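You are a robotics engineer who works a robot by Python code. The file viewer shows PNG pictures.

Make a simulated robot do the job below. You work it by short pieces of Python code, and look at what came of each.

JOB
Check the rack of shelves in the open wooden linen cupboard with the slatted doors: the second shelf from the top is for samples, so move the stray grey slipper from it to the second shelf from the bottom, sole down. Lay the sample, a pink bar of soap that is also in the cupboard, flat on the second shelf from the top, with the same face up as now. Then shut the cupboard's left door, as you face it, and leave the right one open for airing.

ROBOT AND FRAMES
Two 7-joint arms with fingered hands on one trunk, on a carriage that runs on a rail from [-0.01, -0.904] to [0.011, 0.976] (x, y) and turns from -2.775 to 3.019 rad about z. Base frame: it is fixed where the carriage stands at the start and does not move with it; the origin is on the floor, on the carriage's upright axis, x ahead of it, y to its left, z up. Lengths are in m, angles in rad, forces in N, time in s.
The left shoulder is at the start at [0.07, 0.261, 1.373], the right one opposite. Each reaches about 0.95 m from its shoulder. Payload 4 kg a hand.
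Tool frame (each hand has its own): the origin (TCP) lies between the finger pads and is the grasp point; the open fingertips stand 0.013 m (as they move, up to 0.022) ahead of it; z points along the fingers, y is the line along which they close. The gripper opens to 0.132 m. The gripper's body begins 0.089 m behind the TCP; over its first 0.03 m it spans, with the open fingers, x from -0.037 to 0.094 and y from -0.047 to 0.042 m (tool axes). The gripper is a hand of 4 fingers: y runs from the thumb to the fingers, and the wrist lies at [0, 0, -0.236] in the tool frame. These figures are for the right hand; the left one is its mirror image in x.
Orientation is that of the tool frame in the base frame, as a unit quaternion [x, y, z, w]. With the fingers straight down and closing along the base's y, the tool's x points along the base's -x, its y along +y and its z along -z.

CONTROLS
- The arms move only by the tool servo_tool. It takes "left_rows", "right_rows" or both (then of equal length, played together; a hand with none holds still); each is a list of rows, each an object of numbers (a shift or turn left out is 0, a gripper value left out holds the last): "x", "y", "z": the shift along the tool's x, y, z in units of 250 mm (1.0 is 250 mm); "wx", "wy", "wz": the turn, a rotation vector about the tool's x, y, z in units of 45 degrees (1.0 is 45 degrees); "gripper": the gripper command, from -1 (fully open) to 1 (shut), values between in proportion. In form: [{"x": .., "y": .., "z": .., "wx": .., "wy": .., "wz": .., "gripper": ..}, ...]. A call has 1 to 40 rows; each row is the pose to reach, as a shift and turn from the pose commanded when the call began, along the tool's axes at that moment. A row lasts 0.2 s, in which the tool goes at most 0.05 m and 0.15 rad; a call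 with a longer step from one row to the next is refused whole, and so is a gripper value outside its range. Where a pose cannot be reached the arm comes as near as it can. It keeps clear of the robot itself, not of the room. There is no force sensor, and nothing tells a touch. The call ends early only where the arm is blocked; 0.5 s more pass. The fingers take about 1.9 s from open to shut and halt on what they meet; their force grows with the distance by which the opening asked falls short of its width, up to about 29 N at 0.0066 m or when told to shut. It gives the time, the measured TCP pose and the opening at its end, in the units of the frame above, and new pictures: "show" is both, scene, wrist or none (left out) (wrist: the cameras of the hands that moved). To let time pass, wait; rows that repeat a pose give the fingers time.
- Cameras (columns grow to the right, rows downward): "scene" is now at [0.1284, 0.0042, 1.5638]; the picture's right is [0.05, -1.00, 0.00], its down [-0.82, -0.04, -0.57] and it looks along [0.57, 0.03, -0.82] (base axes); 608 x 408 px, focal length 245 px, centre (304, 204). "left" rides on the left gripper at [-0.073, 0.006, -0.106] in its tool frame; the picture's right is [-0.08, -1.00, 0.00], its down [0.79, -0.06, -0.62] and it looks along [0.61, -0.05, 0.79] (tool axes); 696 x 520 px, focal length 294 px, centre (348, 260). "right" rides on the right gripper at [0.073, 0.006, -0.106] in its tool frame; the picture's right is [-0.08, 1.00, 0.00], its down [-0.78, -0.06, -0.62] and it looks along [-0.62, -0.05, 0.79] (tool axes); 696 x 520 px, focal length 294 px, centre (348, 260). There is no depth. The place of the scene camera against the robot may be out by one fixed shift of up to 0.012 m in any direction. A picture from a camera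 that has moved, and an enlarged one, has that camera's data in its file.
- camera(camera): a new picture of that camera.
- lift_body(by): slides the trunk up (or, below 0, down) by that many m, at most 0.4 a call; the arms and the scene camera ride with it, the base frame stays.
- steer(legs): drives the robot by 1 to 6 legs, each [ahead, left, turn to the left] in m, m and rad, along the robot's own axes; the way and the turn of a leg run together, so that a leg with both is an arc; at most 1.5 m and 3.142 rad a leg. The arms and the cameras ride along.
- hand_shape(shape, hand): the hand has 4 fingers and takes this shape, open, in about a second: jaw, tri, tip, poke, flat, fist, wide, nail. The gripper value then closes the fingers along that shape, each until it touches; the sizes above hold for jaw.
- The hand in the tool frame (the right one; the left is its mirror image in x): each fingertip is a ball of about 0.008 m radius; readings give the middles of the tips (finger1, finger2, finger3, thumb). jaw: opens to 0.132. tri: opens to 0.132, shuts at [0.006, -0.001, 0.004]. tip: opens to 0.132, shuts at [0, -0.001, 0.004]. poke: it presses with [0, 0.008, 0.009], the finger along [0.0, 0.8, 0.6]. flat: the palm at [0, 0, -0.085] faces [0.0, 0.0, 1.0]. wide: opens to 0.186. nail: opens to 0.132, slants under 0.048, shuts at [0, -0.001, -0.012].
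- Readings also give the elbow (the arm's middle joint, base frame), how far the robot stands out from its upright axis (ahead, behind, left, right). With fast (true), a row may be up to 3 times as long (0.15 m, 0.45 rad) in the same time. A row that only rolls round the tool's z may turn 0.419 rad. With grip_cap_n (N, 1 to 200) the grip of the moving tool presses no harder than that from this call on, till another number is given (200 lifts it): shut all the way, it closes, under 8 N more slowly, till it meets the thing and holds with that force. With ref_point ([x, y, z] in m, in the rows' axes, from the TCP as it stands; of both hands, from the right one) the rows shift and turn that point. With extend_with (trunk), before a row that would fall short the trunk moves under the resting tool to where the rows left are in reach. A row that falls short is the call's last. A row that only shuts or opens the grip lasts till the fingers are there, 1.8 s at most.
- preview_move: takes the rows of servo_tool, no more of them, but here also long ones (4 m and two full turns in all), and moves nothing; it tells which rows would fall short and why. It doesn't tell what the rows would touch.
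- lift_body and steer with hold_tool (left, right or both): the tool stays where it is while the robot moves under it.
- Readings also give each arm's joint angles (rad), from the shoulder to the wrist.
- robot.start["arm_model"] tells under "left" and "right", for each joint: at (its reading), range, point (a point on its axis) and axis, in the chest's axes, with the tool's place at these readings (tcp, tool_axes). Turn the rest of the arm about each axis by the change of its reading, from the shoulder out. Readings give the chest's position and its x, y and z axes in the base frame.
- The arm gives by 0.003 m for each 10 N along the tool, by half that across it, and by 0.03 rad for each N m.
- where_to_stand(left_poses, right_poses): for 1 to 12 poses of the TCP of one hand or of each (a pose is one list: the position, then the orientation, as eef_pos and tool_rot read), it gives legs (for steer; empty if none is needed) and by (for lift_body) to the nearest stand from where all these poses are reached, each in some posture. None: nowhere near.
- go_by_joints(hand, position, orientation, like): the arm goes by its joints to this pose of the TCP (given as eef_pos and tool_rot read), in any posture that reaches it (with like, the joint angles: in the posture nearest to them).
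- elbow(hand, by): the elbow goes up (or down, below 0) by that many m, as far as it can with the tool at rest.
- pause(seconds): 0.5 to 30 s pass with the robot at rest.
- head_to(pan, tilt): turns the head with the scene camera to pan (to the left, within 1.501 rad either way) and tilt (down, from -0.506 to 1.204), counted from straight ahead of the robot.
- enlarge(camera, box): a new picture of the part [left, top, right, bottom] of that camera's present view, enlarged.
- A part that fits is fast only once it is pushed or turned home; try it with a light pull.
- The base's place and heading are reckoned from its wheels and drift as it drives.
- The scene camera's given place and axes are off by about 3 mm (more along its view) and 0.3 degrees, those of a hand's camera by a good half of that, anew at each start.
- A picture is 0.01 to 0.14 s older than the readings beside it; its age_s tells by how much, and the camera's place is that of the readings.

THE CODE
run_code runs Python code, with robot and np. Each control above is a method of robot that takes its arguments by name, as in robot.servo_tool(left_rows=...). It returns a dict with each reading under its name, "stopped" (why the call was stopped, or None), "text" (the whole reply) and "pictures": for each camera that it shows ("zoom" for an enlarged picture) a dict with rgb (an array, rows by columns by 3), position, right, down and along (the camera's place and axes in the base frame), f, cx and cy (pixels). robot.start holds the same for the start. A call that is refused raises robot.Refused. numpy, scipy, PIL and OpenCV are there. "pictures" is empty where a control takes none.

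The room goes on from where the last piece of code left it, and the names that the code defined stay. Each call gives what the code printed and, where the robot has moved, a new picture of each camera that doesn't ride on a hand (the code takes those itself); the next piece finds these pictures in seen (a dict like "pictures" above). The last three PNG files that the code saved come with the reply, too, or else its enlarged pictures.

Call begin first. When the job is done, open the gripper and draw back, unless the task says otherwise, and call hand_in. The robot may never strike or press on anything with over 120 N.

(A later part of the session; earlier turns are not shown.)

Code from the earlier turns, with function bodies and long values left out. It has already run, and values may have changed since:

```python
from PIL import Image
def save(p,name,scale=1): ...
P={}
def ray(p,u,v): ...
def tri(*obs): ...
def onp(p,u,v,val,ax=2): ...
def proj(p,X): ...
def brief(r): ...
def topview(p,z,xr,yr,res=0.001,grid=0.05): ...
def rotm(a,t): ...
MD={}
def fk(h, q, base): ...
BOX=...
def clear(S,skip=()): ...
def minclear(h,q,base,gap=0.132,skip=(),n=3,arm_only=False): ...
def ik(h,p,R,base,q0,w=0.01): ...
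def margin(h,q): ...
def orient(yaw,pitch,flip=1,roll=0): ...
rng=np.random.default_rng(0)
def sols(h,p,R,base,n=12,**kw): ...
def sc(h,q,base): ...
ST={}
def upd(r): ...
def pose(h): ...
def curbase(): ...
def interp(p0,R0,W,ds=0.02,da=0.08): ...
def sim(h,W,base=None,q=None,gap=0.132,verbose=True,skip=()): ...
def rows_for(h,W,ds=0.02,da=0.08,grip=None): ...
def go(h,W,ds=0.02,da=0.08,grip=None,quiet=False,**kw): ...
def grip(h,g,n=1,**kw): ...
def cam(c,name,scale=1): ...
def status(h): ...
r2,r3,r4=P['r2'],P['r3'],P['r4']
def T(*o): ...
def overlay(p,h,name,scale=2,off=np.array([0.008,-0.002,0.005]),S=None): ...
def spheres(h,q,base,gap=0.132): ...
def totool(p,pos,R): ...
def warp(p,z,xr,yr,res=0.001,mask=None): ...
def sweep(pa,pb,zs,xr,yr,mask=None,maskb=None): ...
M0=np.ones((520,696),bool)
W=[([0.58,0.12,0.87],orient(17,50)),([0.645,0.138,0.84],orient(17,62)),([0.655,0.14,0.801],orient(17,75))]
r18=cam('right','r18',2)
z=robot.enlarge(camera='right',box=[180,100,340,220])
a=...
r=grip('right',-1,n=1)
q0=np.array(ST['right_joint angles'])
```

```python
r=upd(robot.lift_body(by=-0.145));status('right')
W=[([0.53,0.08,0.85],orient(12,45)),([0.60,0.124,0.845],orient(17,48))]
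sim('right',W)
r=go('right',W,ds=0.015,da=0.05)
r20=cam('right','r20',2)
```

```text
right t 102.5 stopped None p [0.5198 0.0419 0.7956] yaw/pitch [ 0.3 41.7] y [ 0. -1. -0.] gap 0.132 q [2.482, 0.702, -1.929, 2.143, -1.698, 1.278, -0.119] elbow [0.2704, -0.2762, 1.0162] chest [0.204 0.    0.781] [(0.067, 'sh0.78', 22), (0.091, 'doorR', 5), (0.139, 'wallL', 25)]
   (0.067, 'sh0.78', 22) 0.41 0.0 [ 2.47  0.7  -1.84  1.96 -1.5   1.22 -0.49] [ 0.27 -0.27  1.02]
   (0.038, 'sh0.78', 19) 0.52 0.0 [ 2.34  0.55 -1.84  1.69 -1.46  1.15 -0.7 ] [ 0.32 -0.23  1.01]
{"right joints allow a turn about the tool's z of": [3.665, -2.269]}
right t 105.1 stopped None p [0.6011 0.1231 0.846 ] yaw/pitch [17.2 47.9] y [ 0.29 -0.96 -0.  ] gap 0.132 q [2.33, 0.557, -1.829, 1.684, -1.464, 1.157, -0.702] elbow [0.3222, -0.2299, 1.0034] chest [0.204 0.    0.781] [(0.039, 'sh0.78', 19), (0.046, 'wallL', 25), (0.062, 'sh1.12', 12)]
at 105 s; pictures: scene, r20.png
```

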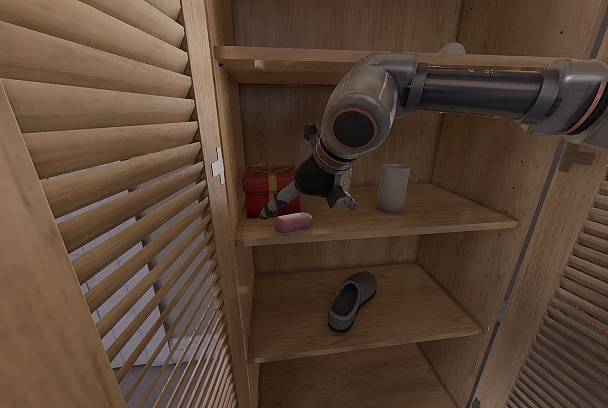

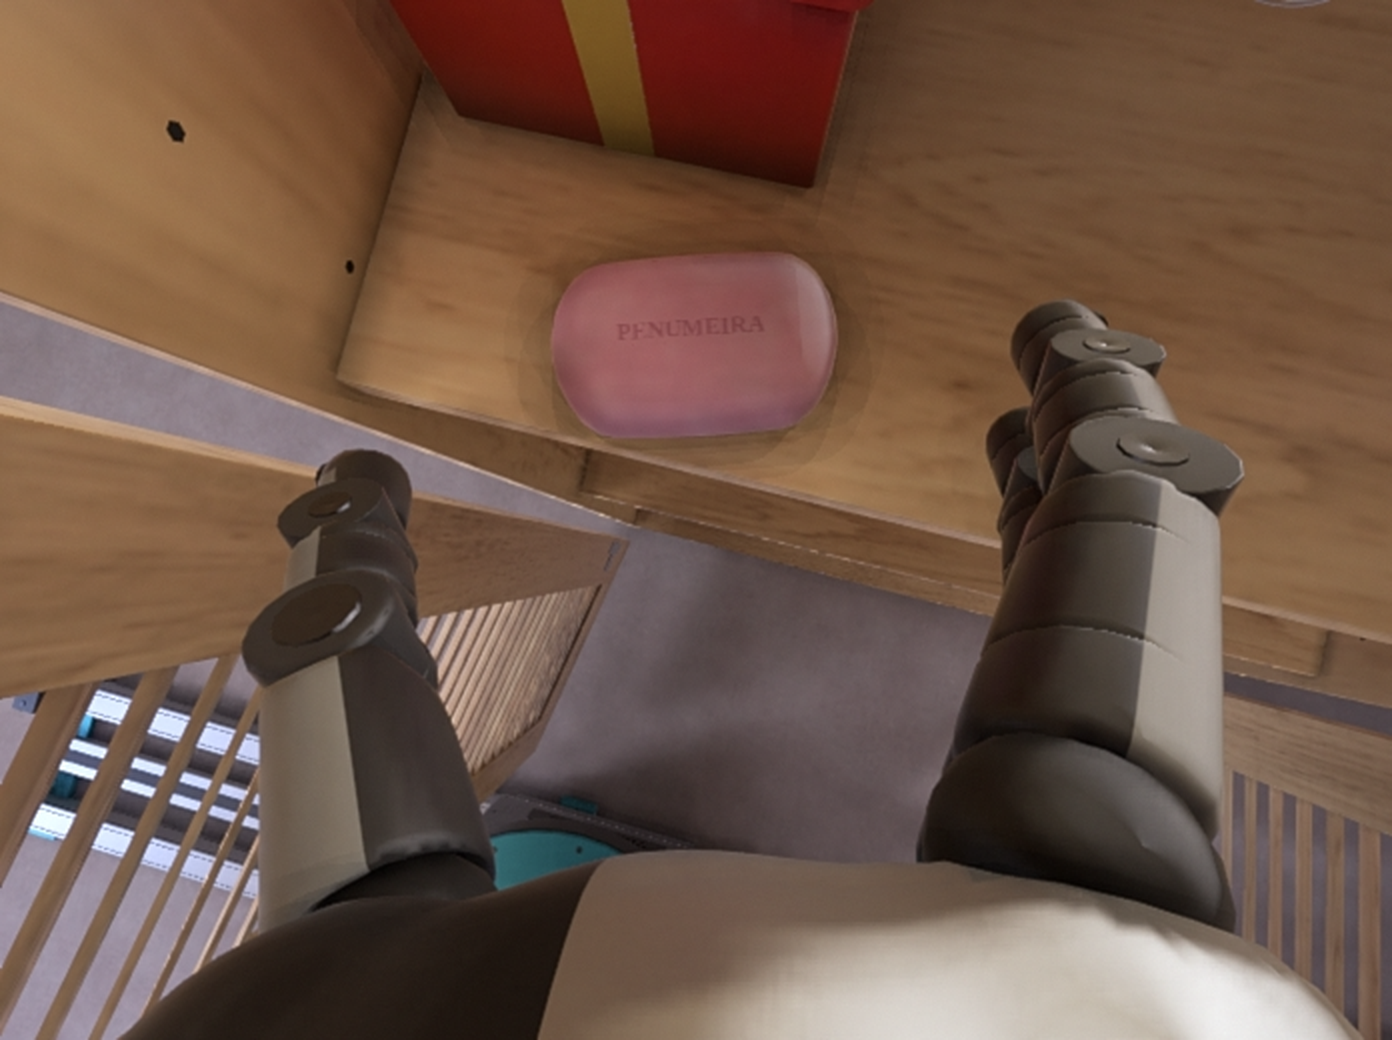

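```python
print('top',sweep(r20,P['zs2'],np.arange(0.79,0.83,0.001),(0.635,0.675),(0.105,0.175)),sweep(r20,P['zs0'],np.arange(0.79,0.83,0.001),(0.635,0.675),(0.105,0.175)))
print('board',sweep(r20,r18,np.arange(0.76,0.80,0.001),(0.66,0.80),(-0.06,0.09),M0))
print('gift corner',T((r20,811,187),(r18,567,211),(r2,576,286)),'shelf corner',T((r20,338,379),(r18,298,402)))
print('P',T((r20,621,333),(r18,463,312)),'A',T((r20,758,324),(r18,538,287)))
print('hole',T((r20,176,131),(r18,181,260)),T((r20,350,267),(r18,291,333)))
for u,v in[(552,345),(838,335),(690,255),(690,437)]:print(onp(r20,u/2,v/2,0.795))
r=go('right',[([0.628,0.132,0.822],orient(16,55))],ds=0.008,da=0.04)
r21=cam('right','r21',2)
z=robot.enlarge(camera='scene',box=[240,160,370,247]);save(z['pictures']['zoom'],'zw.png',2)
```

```text
top [(0.856, 0.804, 2870), (0.852, 0.803, 2870), (0.847, 0.805, 2870), (0.841, 0.806, 2870)] [(0.909, 0.814, 2870), (0.907, 0.813, 2870), (0.907, 0.812, 2870), (0.905, 0.815, 2870)]
board [(0.905, 0.78, 11613), (0.903, 0.781, 11565), (0.897, 0.779, 11695), (0.894, 0.782, 11362)]
gift corner (array([0.7198, 0.1142, 0.7768]), [0.0005, 0.0002, 0.0006]) shelf corner (array([0.6158, 0.2555, 0.784 ]), [0.0001, 0.0001])
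P (array([0.6439, 0.1568, 0.8091]), [0.0006, 0.0006]) A (array([0.6542, 0.1194, 0.8097]), [0.0003, 0.0003])
hole (array([0.6542, 0.2608, 0.8494]), [0.0, 0.0]) (array([0.6538, 0.2604, 0.7862]), [0.0001, 0.0001])
[0.64   0.1817 0.795 ]
[0.6623 0.0951 0.795 ]
[0.6776 0.1459 0.795 ]
[0.6211 0.1322 0.795 ]
{"right joints allow a turn about the tool's z of": [4.014, -2.094]}
right t 106.5 stopped None p [0.6272 0.133  0.8205] yaw/pitch [16. 55.] y [ 0.27 -0.96 -0.  ] gap 0.132 q [2.253, 0.473, -1.841, 1.529, -1.395, 1.211, -0.784] elbow [0.3454, -0.2003, 0.9897] chest [0.204 0.    0.781] [(0.015, 'sh0.78', 19), (0.03, 'sh1.12', 12), (0.036, 'wallL', 25)]
at 106 s; pictures: scene, r21.png, zw.png
```

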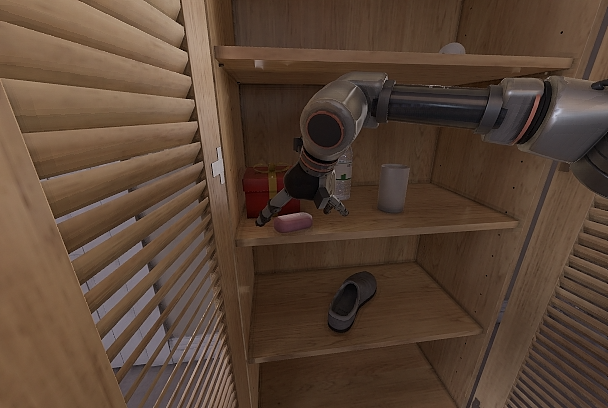

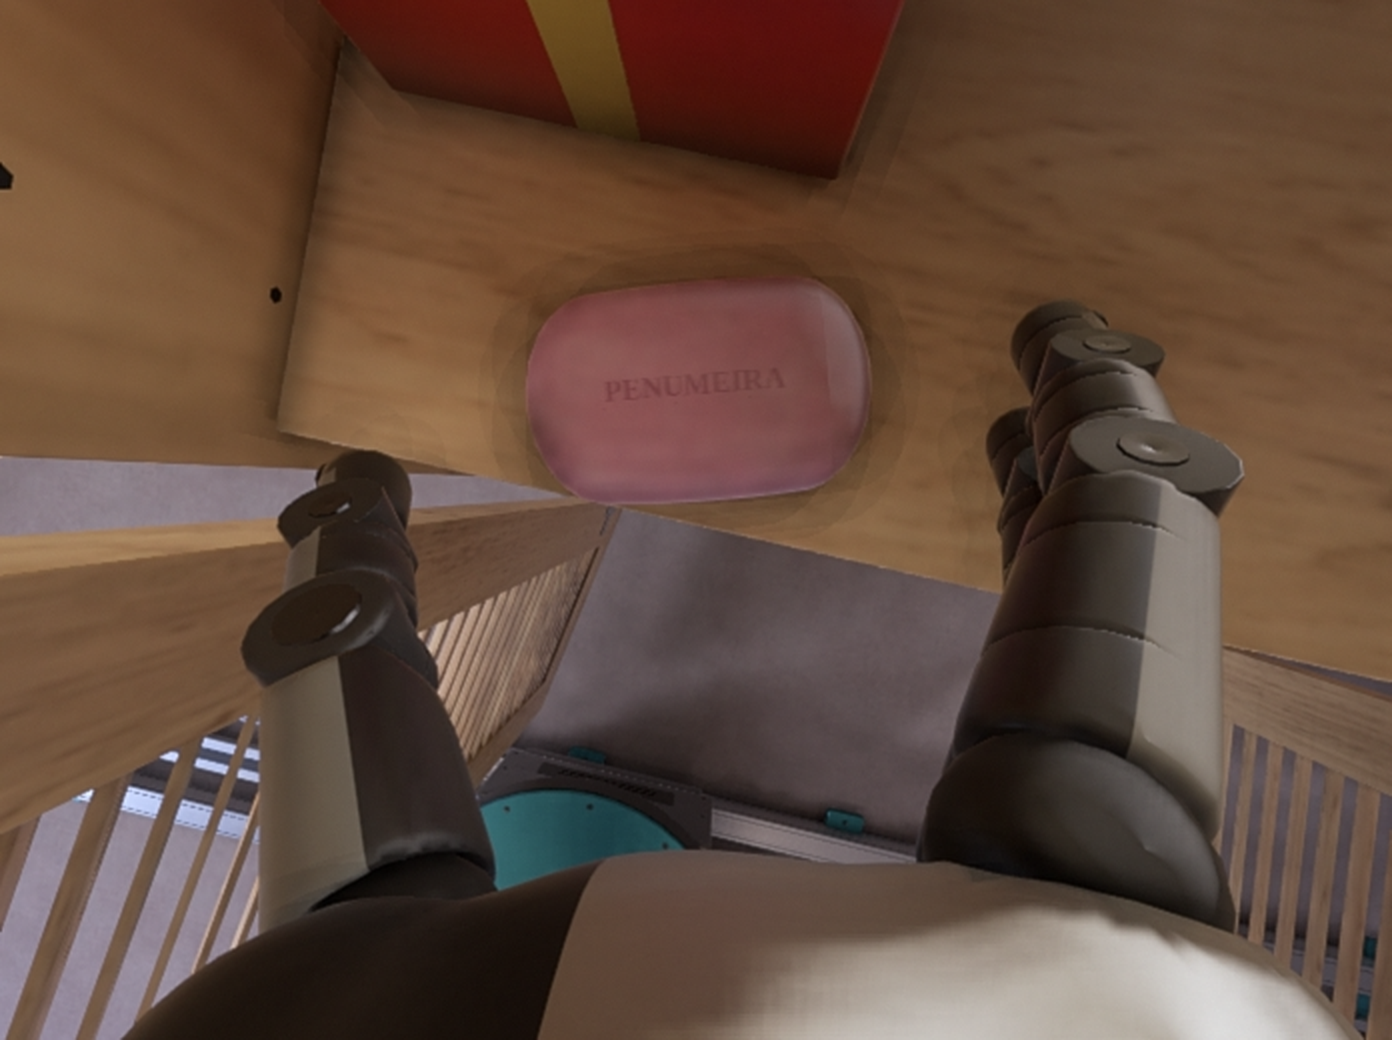

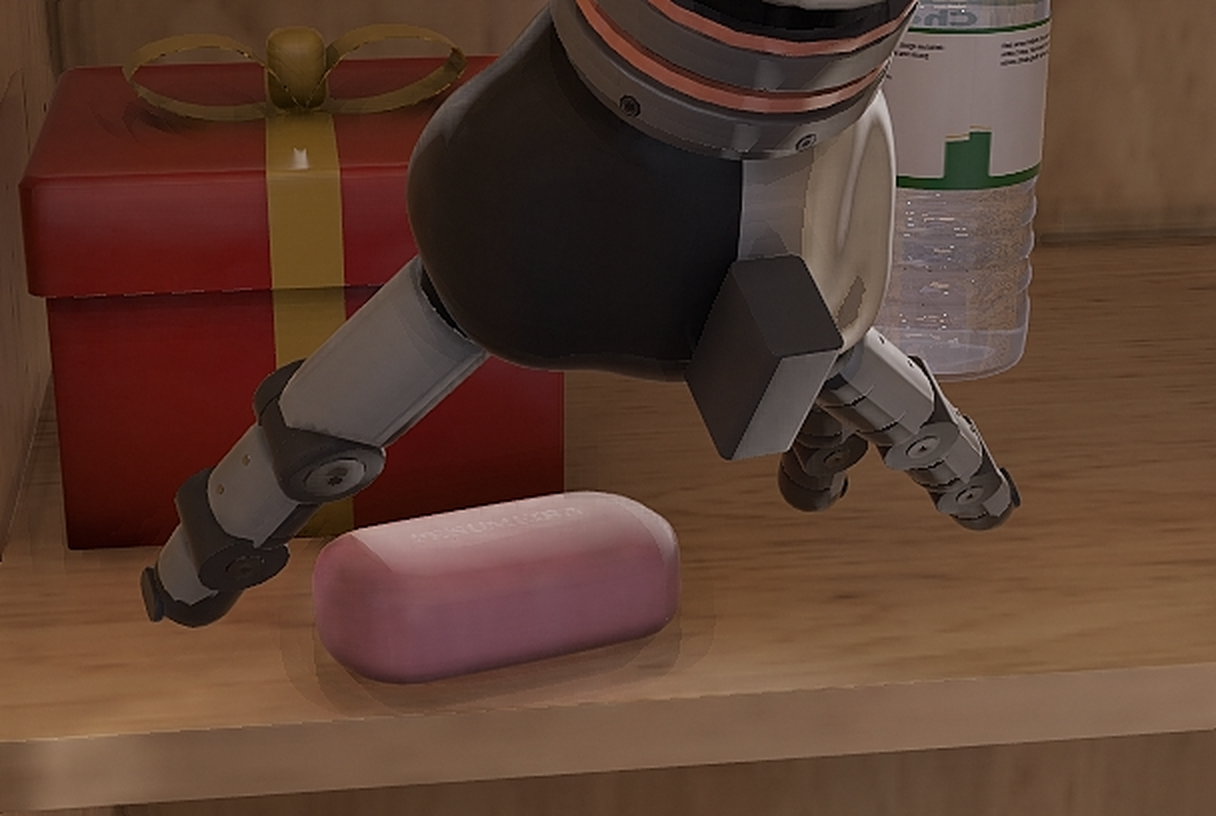

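```python
Gs=([0.6425,0.1365,0.799],orient(15,62))
sim('right',[Gs],skip=('sh0.78',))
r=go('right',[Gs],ds=0.005,da=0.03)
r22=cam('right','r22',2)
z=robot.enlarge(camera='scene',box=[240,170,370,257]);save(z['pictures']['zoom'],'zw.png',2)
```

```text
(0.024, 'sh1.12', 12) 0.71 0.0 [ 2.19  0.41 -1.85  1.39 -1.32  1.28 -0.88] [ 0.37 -0.18  0.98]
{"right joints allow a turn about the tool's z of": [4.189, -2.094]}
right t 108.1 stopped None p [0.6428 0.137  0.798 ] yaw/pitch [15.  62.1] y [ 0.26 -0.96  0.  ] gap 0.132 q [2.19, 0.405, -1.848, 1.388, -1.323, 1.285, -0.881] elbow [0.3682, -0.1782, 0.9804] chest [0.204 0.    0.781] [(-0.005, 'sh0.78', 19), (0.025, 'sh1.12', 12), (0.032, 'wallL', 25)]
at 108 s; pictures: scene, r22.png, zw.png
```

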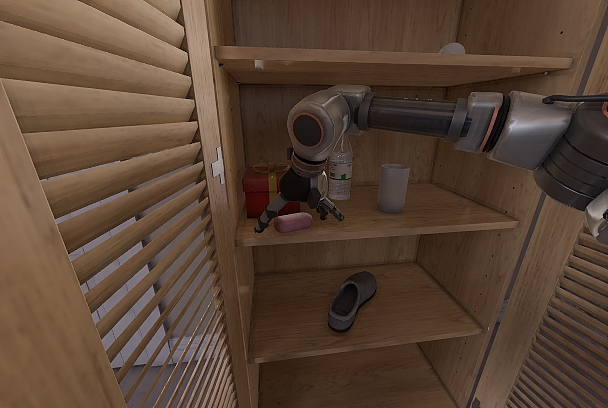

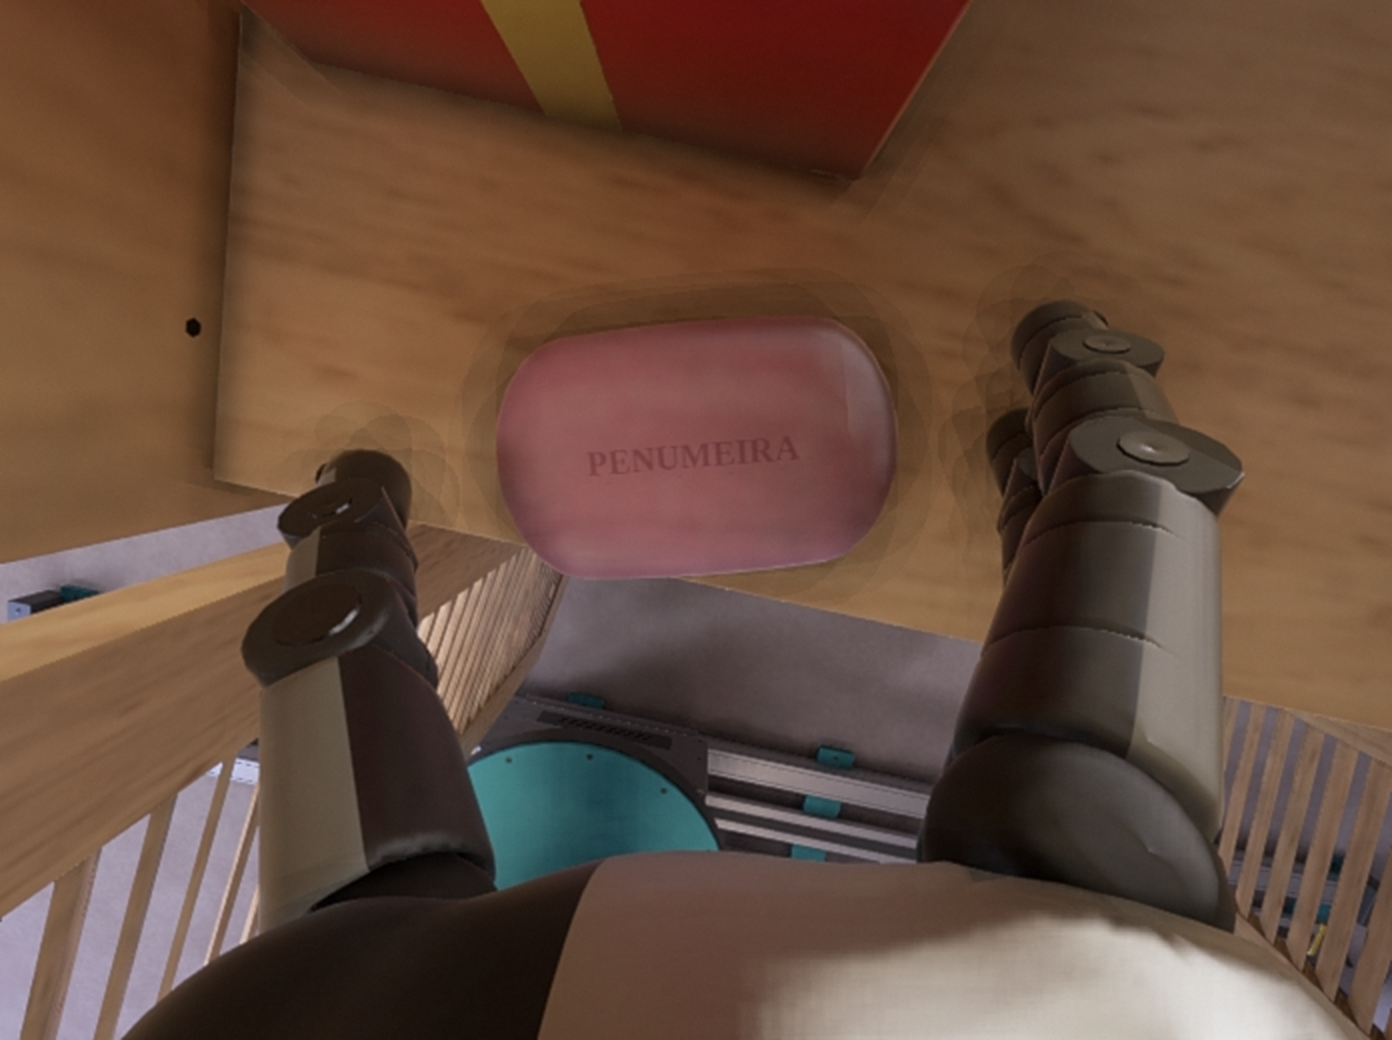

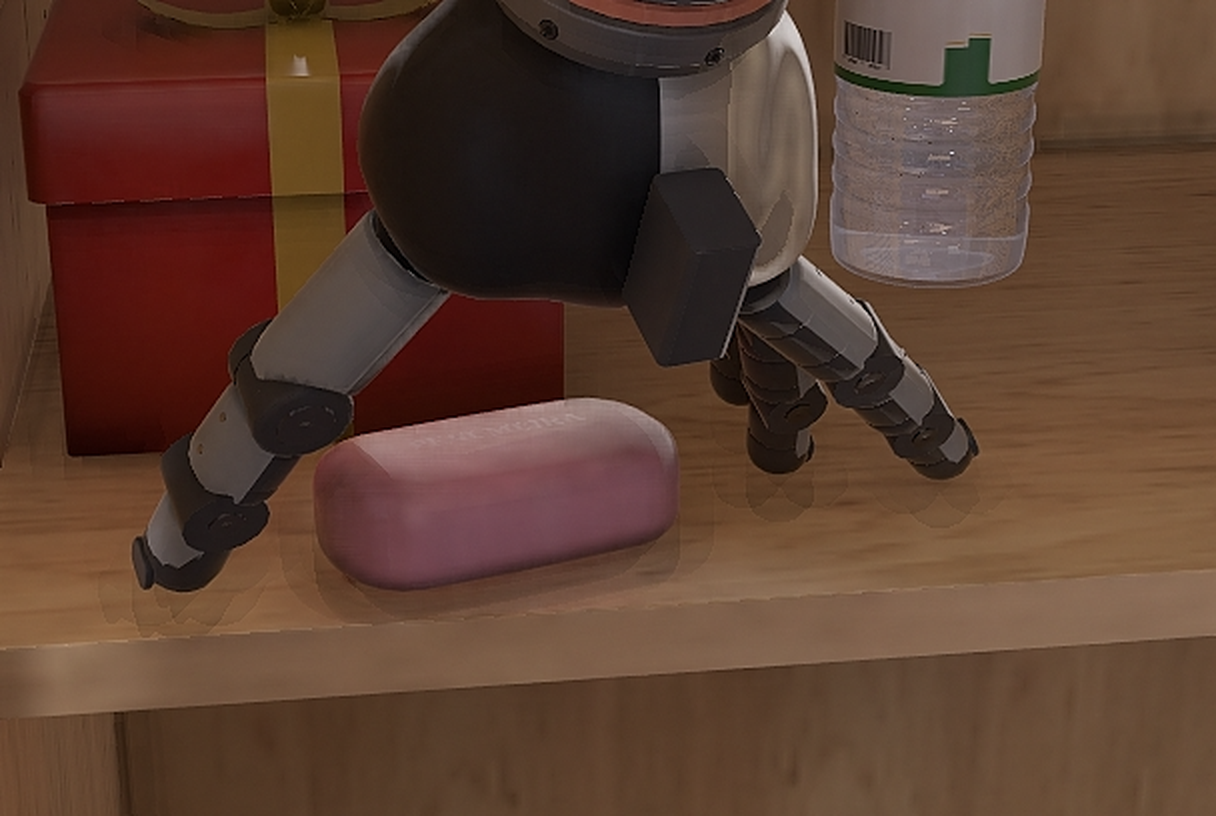

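```python
rows=[{'gripper':g} for g in np.linspace(-0.85,-0.25,7)]+[{'gripper':1}]*2
r=upd(robot.servo_tool(right_rows=rows,grip_cap_n=10));status('right');print(r['right_fingertips'])
r23=cam('right','r23',1)
z=robot.enlarge(camera='scene',box=[240,170,370,257]);save(z['pictures']['zoom'],'zw.png',2)
```

```text
right t 113.4 stopped None p [0.6428 0.1369 0.7981] yaw/pitch [15.  62.1] y [ 0.26 -0.96  0.  ] gap 0.0776 q [2.19, 0.407, -1.848, 1.388, -1.323, 1.283, -0.88] elbow [0.3682, -0.1782, 0.9804] chest [0.204 0.    0.781] [(-0.004, 'sh0.78', 19), (0.025, 'sh1.12', 12), (0.032, 'gift', 22)]
[[0.0228, 0.0432, 0.0061], [-0.0001, 0.0482, 0.0052], [-0.0227, 0.0835, 0.0005], [0.0, -0.0496, 0.0041]]
at 113 s; pictures: scene, r23.png, zw.png
```

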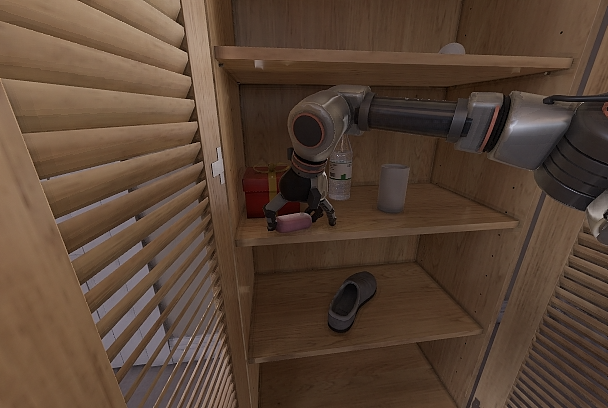

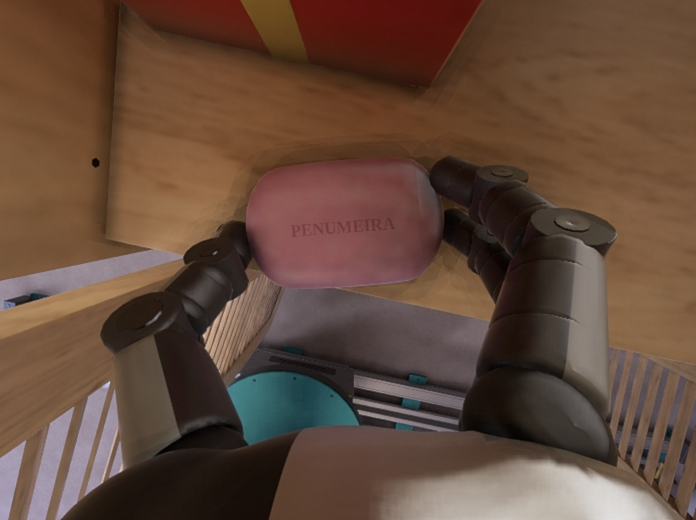

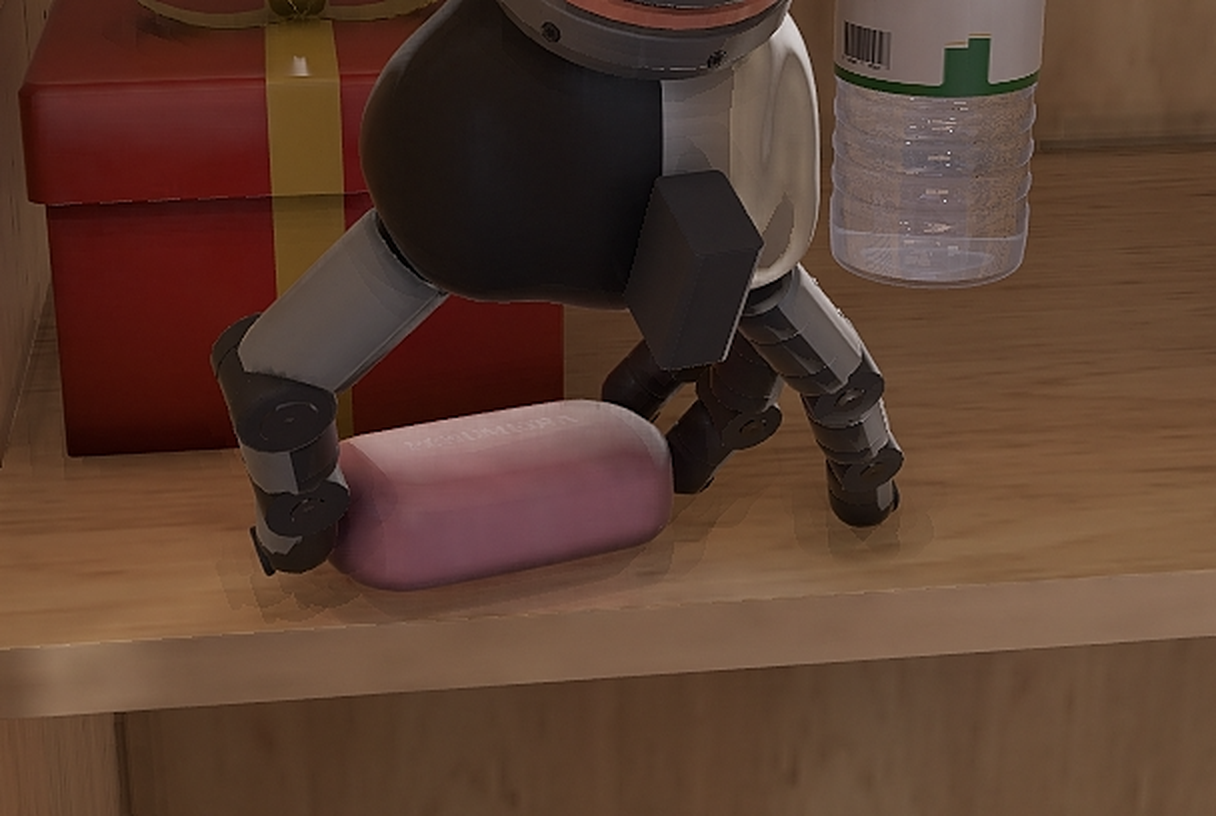

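```python
Gs_p,Gs_R=pose('right')
r=go('right',[([0.643,0.136,0.810],orient(15,60))],ds=0.003,da=0.02)
a=robot.camera(camera='right')['pictures']['right']['rgb']
r=upd(robot.pause(seconds=3));print(r['right_fingertips'],r['right_finger_gap'])
b=robot.camera(camera='right')['pictures']['right']['rgb']
Image.fromarray(np.hstack([x[120:340,180:520] for x in(r23['rgb'],a,b)])).resize((1530,330)).save('t.png')
z=robot.enlarge(camera='scene',box=[240,170,370,257]);save(z['pictures']['zoom'],'zw.png',2)
```

```text
{"right joints allow a turn about the tool's z of": [4.014, -2.094]}
right t 114.6 stopped None p [0.6435 0.1352 0.8089] yaw/pitch [14.4 60.4] y [ 0.26 -0.97  0.  ] gap 0.0823 q [2.217, 0.412, -1.864, 1.401, -1.323, 1.264, -0.867] elbow [0.3608, -0.1799, 0.9877] chest [0.204 0.    0.782] [(0.005, 'sh0.78', 19), (0.018, 'sh1.12', 12), (0.033, 'gift', 22)]
[[0.0222, 0.0425, 0.0063], [0.0, 0.0482, 0.0061], [-0.0236, 0.0778, 0.004], [0.0, -0.0496, 0.0041]] 0.0823
at 118 s; pictures: scene, t.png, zw.png
```

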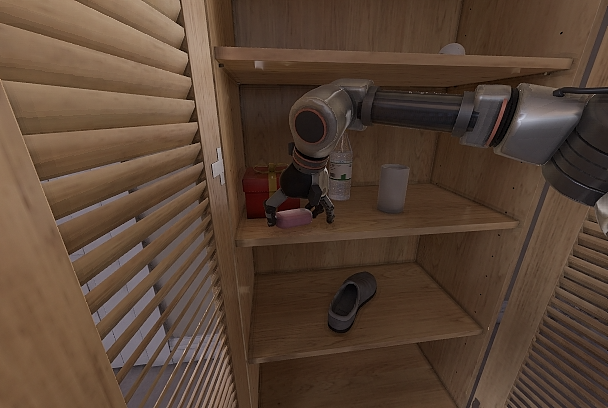

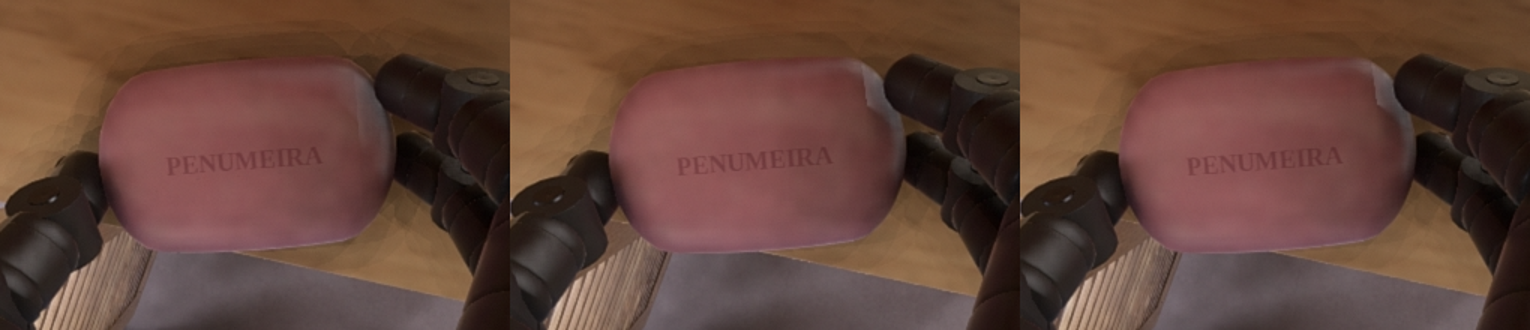

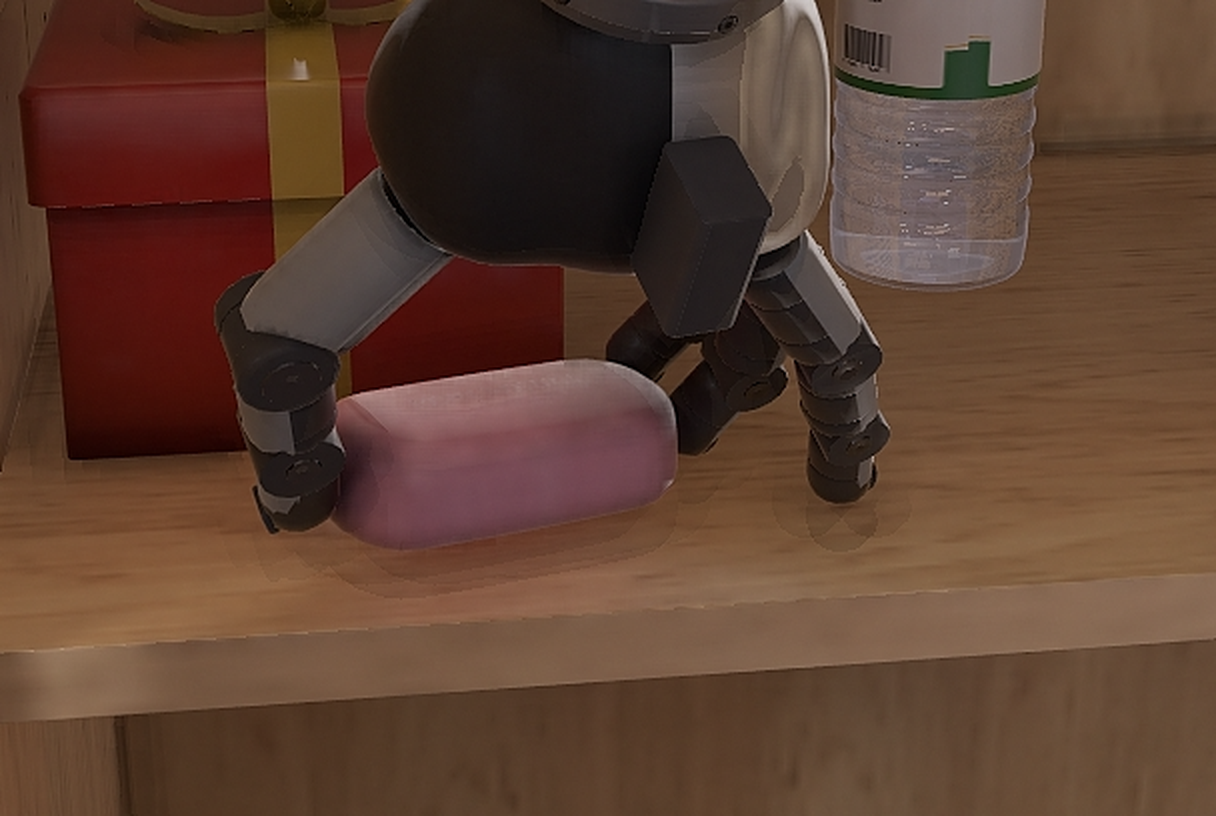

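```python
W=[([0.59,0.115,0.816],orient(15,59)),([0.50,0.07,0.83],orient(17,59))]
sim('right',W,gap=0.082)
r=go('right',W,ds=0.012,da=0.03)
print(r['right_fingertips'])
for zc in(1.06,1.12):
 for yaw,y in[(15,0.1),(30,0.05),(40,0.05),(30,0.0),(45,0.0)]:
    base=(0.204,0,zc);q=np.array(ST['right_joint angles']);p,R=pose('right')
    q,e=ik('right',p+[0,0,0.335],R,base,q)
    L=sim('right',[([0.56,y-0.02,1.155],orient(yaw,58)),([0.68,y,1.15],orient(yaw,58)),([0.68,y,1.139],orient(yaw,62))],base,q,gap=0.082,skip=('sh1.12',),verbose=False)
    print(zc,yaw,y,L[1][0],*L[-1])
cam('right','r24',1)
```

```text
(0.008, 'sh0.78', 19) 0.67 0.0 [ 2.29  0.52 -1.85  1.62 -1.34  1.27 -0.76] [ 0.33 -0.22  1.  ]
   (0.035, 'sh0.78', 19) 0.56 0.0 [ 2.41  0.72 -1.81  1.9  -1.29  1.33 -0.7 ] [ 0.28 -0.28  1.  ]
{"right joints allow a turn about the tool's z of": [4.014, -2.269]}
right t 120.9 stopped None p [0.4995 0.0687 0.8287] yaw/pitch [17.  58.6] y [ 0.29 -0.96 -0.  ] gap 0.0823 q [2.398, 0.726, -1.798, 1.908, -1.304, 1.335, -0.686] elbow [0.2802, -0.2837, 0.9964] chest [0.204 0.    0.781] [(0.084, 'doorR', 5), (0.085, 'sh0.78', 22), (0.12, 'sh1.12', 12)]
[[0.0222, 0.0425, 0.0063], [0.0, 0.0482, 0.0061], [-0.0236, 0.0778, 0.004], [0.0, -0.0496, 0.0041]]
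1.06 15 0.1 (0.024, 'sh1.46', 12) (0.031, 'sh1.46', 12) 0.63 0.0 [ 2.21  0.39 -1.83  1.15 -1.25  1.38 -1.09] [ 0.36 -0.17  1.27]
1.06 30 0.05 (0.038, 'sh1.46', 12) (0.044, 'sh1.46', 12) 0.63 0.0 [ 2.17  0.54 -1.78  1.17 -1.19  1.38 -1.46] [ 0.35 -0.22  1.24]
1.06 40 0.05 (0.045, 'sh1.46', 12) (0.048, 'sh1.46', 14) 0.61 0.0 [ 2.13  0.55 -1.75  1.13 -1.14  1.39 -1.67] [ 0.36 -0.22  1.23]
1.06 30 0.0 (0.042, 'sh1.46', 12) (0.047, 'sh1.46', 12) 0.61 0.0 [ 2.17  0.63 -1.79  1.18 -1.19  1.4  -1.54] [ 0.34 -0.25  1.24]
1.06 45 0.0 (0.04, 'doorR', 5) (0.047, 'sh1.46', 14) 0.57 0.0 [ 2.12  0.63 -1.75  1.1  -1.1   1.43 -1.85] [ 0.35 -0.25  1.22]
1.12 15 0.1 (0.021, 'sh1.46', 12) (0.028, 'sh1.46', 12) 0.71 0.0 [ 2.15  0.44 -1.86  1.28 -1.32  1.28 -1.01] [ 0.37 -0.19  1.31]
1.12 30 0.05 (0.035, 'sh1.46', 12) (0.042, 'sh1.46', 12) 0.74 0.0 [ 2.11  0.59 -1.82  1.3  -1.24  1.27 -1.4 ] [ 0.36 -0.24  1.28]
1.12 40 0.05 (0.043, 'sh1.46', 12) (0.048, 'sh1.46', 14) 0.73 0.0 [ 2.07  0.6  -1.79  1.26 -1.18  1.28 -1.62] [ 0.36 -0.24  1.27]
1.12 30 0.0 (0.031, 'doorR', 5) (0.045, 'sh1.46', 12) 0.72 0.0 [ 2.12  0.68 -1.83  1.31 -1.23  1.29 -1.48] [ 0.34 -0.27  1.27]
1.12 45 0.0 (0.025, 'doorR', 5) (0.047, 'sh1.46', 14) 0.69 0.0 [ 2.06  0.69 -1.78  1.24 -1.13  1.32 -1.82] [ 0.35 -0.27  1.26]
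at 121 s; pictures: scene, r24.png
```

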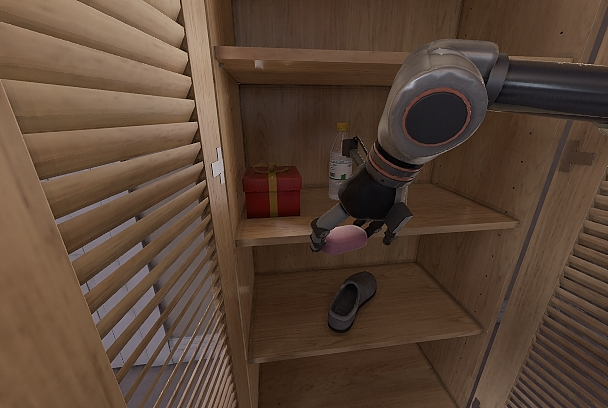

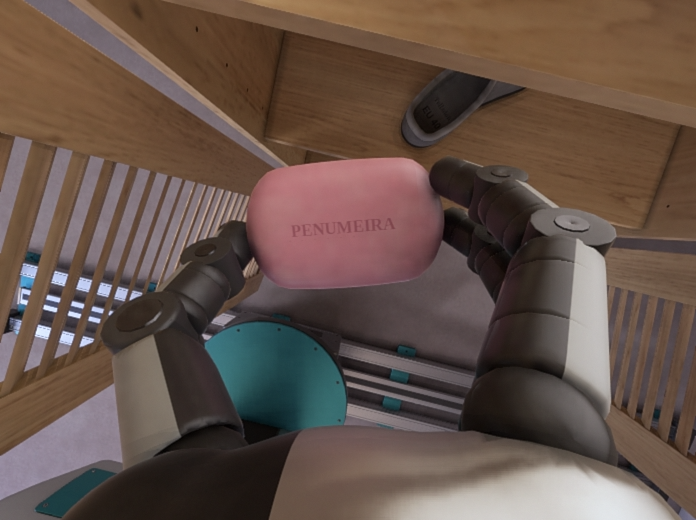

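```python
r=upd(robot.lift_body(by=0.32));status('right')
W=[([0.53,0.075,1.17],orient(22,56)),([0.60,0.075,1.168],orient(28,56))]
sim('right',W,gap=0.082)
r=go('right',W,ds=0.012,da=0.04)
r25=cam('right','r25',1)
W=[([0.692,0.075,1.156],orient(30,56))]
sim('right',W,gap=0.082)
r=go('right',W,ds=0.01,da=0.04)
r26=cam('right','r26',1)
M1=np.ones((520,696),bool);M1[145:,90:630]=0
print('board',sweep(r25,r26,np.arange(1.10,1.145,0.001),(0.63,0.9),(-0.1,0.24),M1))
z=robot.enlarge(camera='scene',box=[260,150,390,237]);save(z['pictures']['zoom'],'zw.png',2)
```

```text
right t 125.3 stopped None p [0.4992 0.0688 1.1476] yaw/pitch [17.  58.7] y [ 0.29 -0.96 -0.  ] gap 0.0823 q [2.41, 0.724, -1.817, 1.911, -1.299, 1.323, -0.688] elbow [0.2809, -0.2821, 1.3168] chest [0.203 0.    1.101] [(0.073, 'sh1.12', 22), (0.083, 'doorR', 5), (0.127, 'sh1.46', 12)]
   (0.061, 'sh1.12', 22) 0.57 0.0 [ 2.38  0.71 -1.79  1.81 -1.3   1.29 -0.85] [ 0.29 -0.28  1.31]
   (0.021, 'sh1.12', 19) 0.62 0.0 [ 2.26  0.67 -1.79  1.59 -1.28  1.24 -1.12] [ 0.32 -0.27  1.29]
{"right joints allow a turn about the tool's z of": [4.363, -1.92]}
right t 127.8 stopped None p [0.6011 0.0782 1.1684] yaw/pitch [28.6 55.8] y [ 0.47 -0.88 -0.01] gap 0.0823 q [2.255, 0.668, -1.777, 1.59, -1.279, 1.246, -1.121] elbow [0.3196, -0.2653, 1.2942] chest [0.202 0.    1.101] [(0.021, 'sh1.12', 19), (0.042, 'sh1.46', 12), (0.096, 'doorR', 5)]
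   (0.009, 'sh1.12', 19) 0.74 0.0 [ 2.13  0.55 -1.78  1.27 -1.26  1.21 -1.37] [ 0.36 -0.23  1.27]
{"right joints allow a turn about the tool's z of": [4.538, -1.571]}
right t 130.4 stopped None p [0.6897 0.0736 1.1563] yaw/pitch [29.9 56.1] y [ 0.5  -0.86  0.  ] gap 0.0823 q [2.136, 0.559, -1.787, 1.272, -1.255, 1.216, -1.381] elbow [0.3583, -0.2308, 1.2726] chest [0.203 0.    1.1  ] [(0.01, 'sh1.12', 19), (0.034, 'sh1.46', 12), (0.126, 'wallL', 25)]
board [(0.903, 1.122, 392), (0.898, 1.121, 356), (0.837, 1.12, 317), (0.812, 1.123, 427)]
at 130 s; pictures: scene, r25.png, r26.png, zw.png
```

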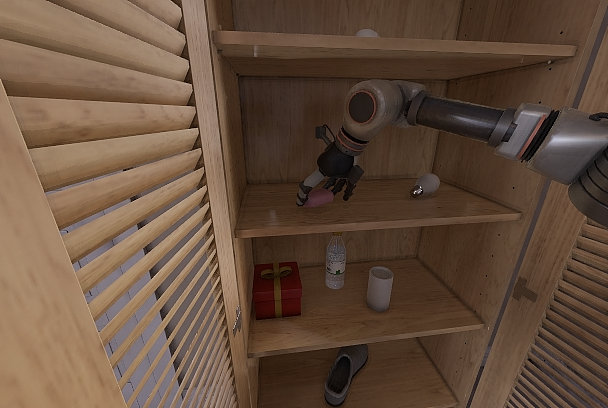

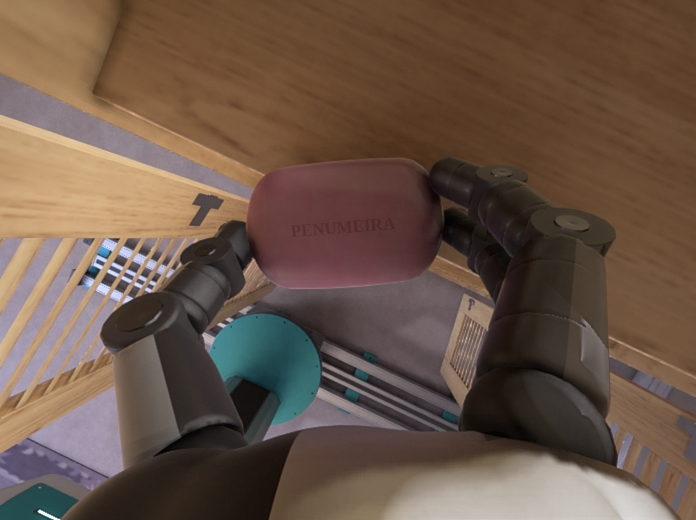

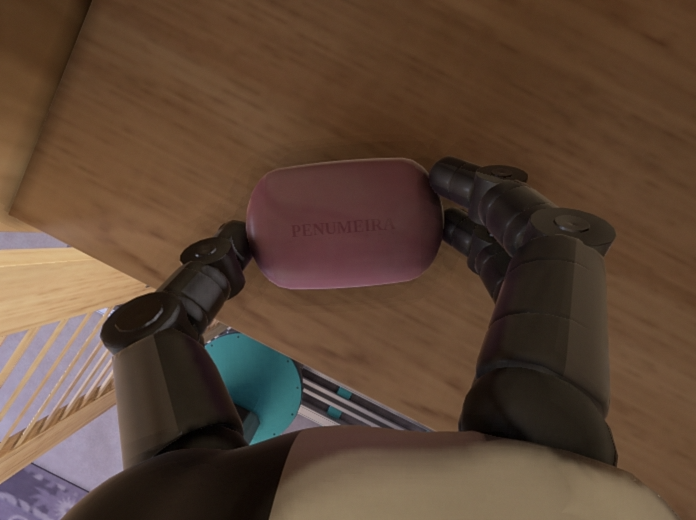

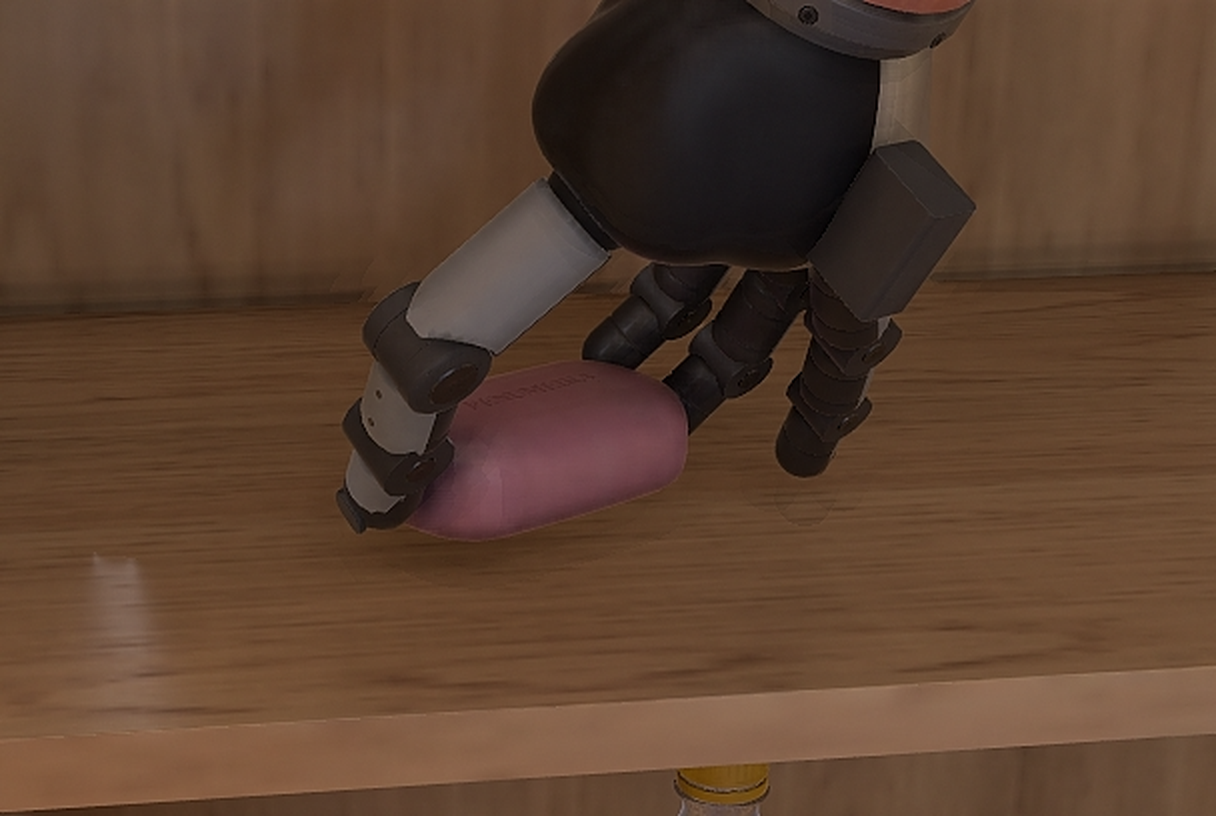

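```python
ims=[];hs=[]
for zz in(1.146,1.1405):
    r=go('right',[([0.692,0.074,zz],orient(30,62))],ds=0.003,da=0.02);print(r['right_fingertips'])
    z=robot.enlarge(camera='scene',box=[275,160,377,228]);ims.append(z['pictures']['zoom']['rgb'])
    hs.append(robot.camera(camera='right')['pictures']['right']['rgb'])
Image.fromarray(np.clip(np.hstack(ims)*1.6,0,255).astype(np.uint8)).save('t.png');Image.fromarray(np.hstack(hs)).save('t2.png')
```

```text
{"right joints allow a turn about the tool's z of": [4.712, -1.571]}
right t 131.8 stopped None p [0.6936 0.0725 1.1458] yaw/pitch [30.  61.7] y [ 0.5  -0.86  0.  ] gap 0.0823 q [2.122, 0.503, -1.799, 1.18, -1.216, 1.309, -1.424] elbow [0.3672, -0.211, 1.2737] chest [0.203 0.    1.1  ] [(0.002, 'sh1.12', 19), (0.035, 'sh1.46', 12), (0.122, 'bottle', 19)]
[[0.0222, 0.0425, 0.0063], [0.0, 0.0482, 0.0061], [-0.0236, 0.0778, 0.004], [0.0, -0.0496, 0.0041]]
{"right joints allow a turn about the tool's z of": [4.712, -1.571]}
right t 132.5 stopped None p [0.692  0.0731 1.1402] yaw/pitch [30.5 62.3] y [ 0.5  -0.87 -0.  ] gap 0.0823 q [2.114, 0.506, -1.799, 1.189, -1.218, 1.306, -1.417] elbow [0.3705, -0.2124, 1.2712] chest [0.203 0.    1.1  ] [(-0.005, 'sh1.12', 19), (0.041, 'sh1.46', 12), (0.117, 'bottle', 19)]
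[[0.0222, 0.0425, 0.0063], [0.0, 0.0482, 0.0061], [-0.0236, 0.0778, 0.004], [0.0, -0.0496, 0.0041]]
at 133 s; pictures: scene, t.png, t2.png
```

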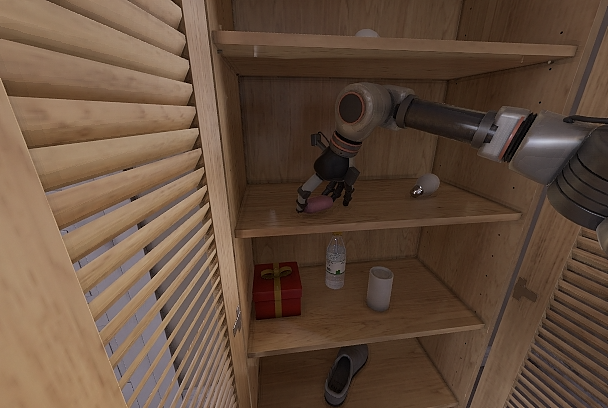

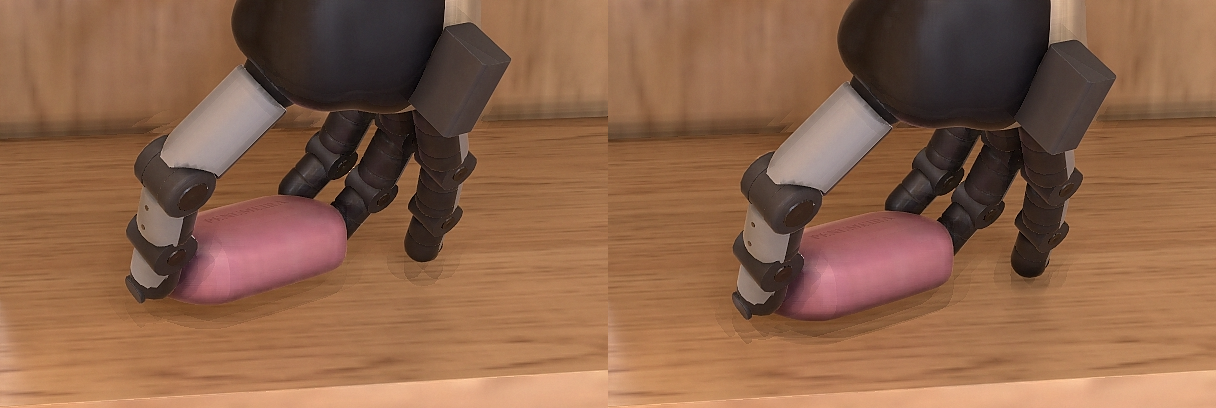

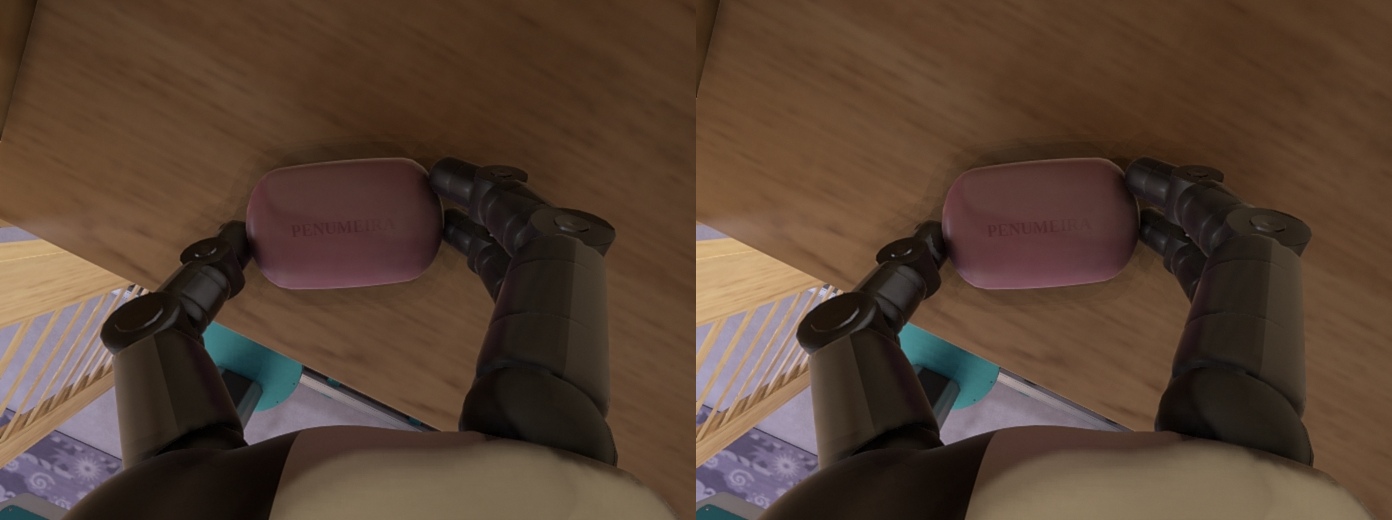

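```python
p,R=pose('right');dn=R.T@np.array([0,0,-0.0025])/0.25
ims=[]
for i in range(3):
    r=upd(robot.servo_tool(right_rows=[dict(x=float(dn[0]),y=float(dn[1]),z=float(dn[2]))]*2));print(r['right_eef_pos'],r['right_fingertips'],r['stopped'])
    z=robot.enlarge(camera='scene',box=[275,160,377,228]);ims.append(z['pictures']['zoom']['rgb'])
    if r['right_fingertips'][2][2]<0.0025:break
Image.fromarray(np.clip(np.hstack(ims[-2:])*1.6,0,255).astype(np.uint8)).save('t.png')
cam('right','r27',1)
```

```text
[0.6914, 0.0739, 1.138] [[0.0222, 0.0425, 0.0063], [0.0, 0.0482, 0.0061], [-0.0231, 0.079, 0.0039], [0.0, -0.0496, 0.0041]] None
[0.6909, 0.0748, 1.1398] [[0.0222, 0.0425, 0.0063], [0.0, 0.0482, 0.0061], [-0.0231, 0.079, 0.0039], [0.0, -0.0496, 0.0041]] None
[0.6906, 0.075, 1.1397] [[0.0222, 0.0425, 0.0063], [0.0, 0.0482, 0.0061], [-0.0231, 0.079, 0.0039], [0.0, -0.0496, 0.0041]] None
at 134 s; pictures: scene, t.png, r27.png
```

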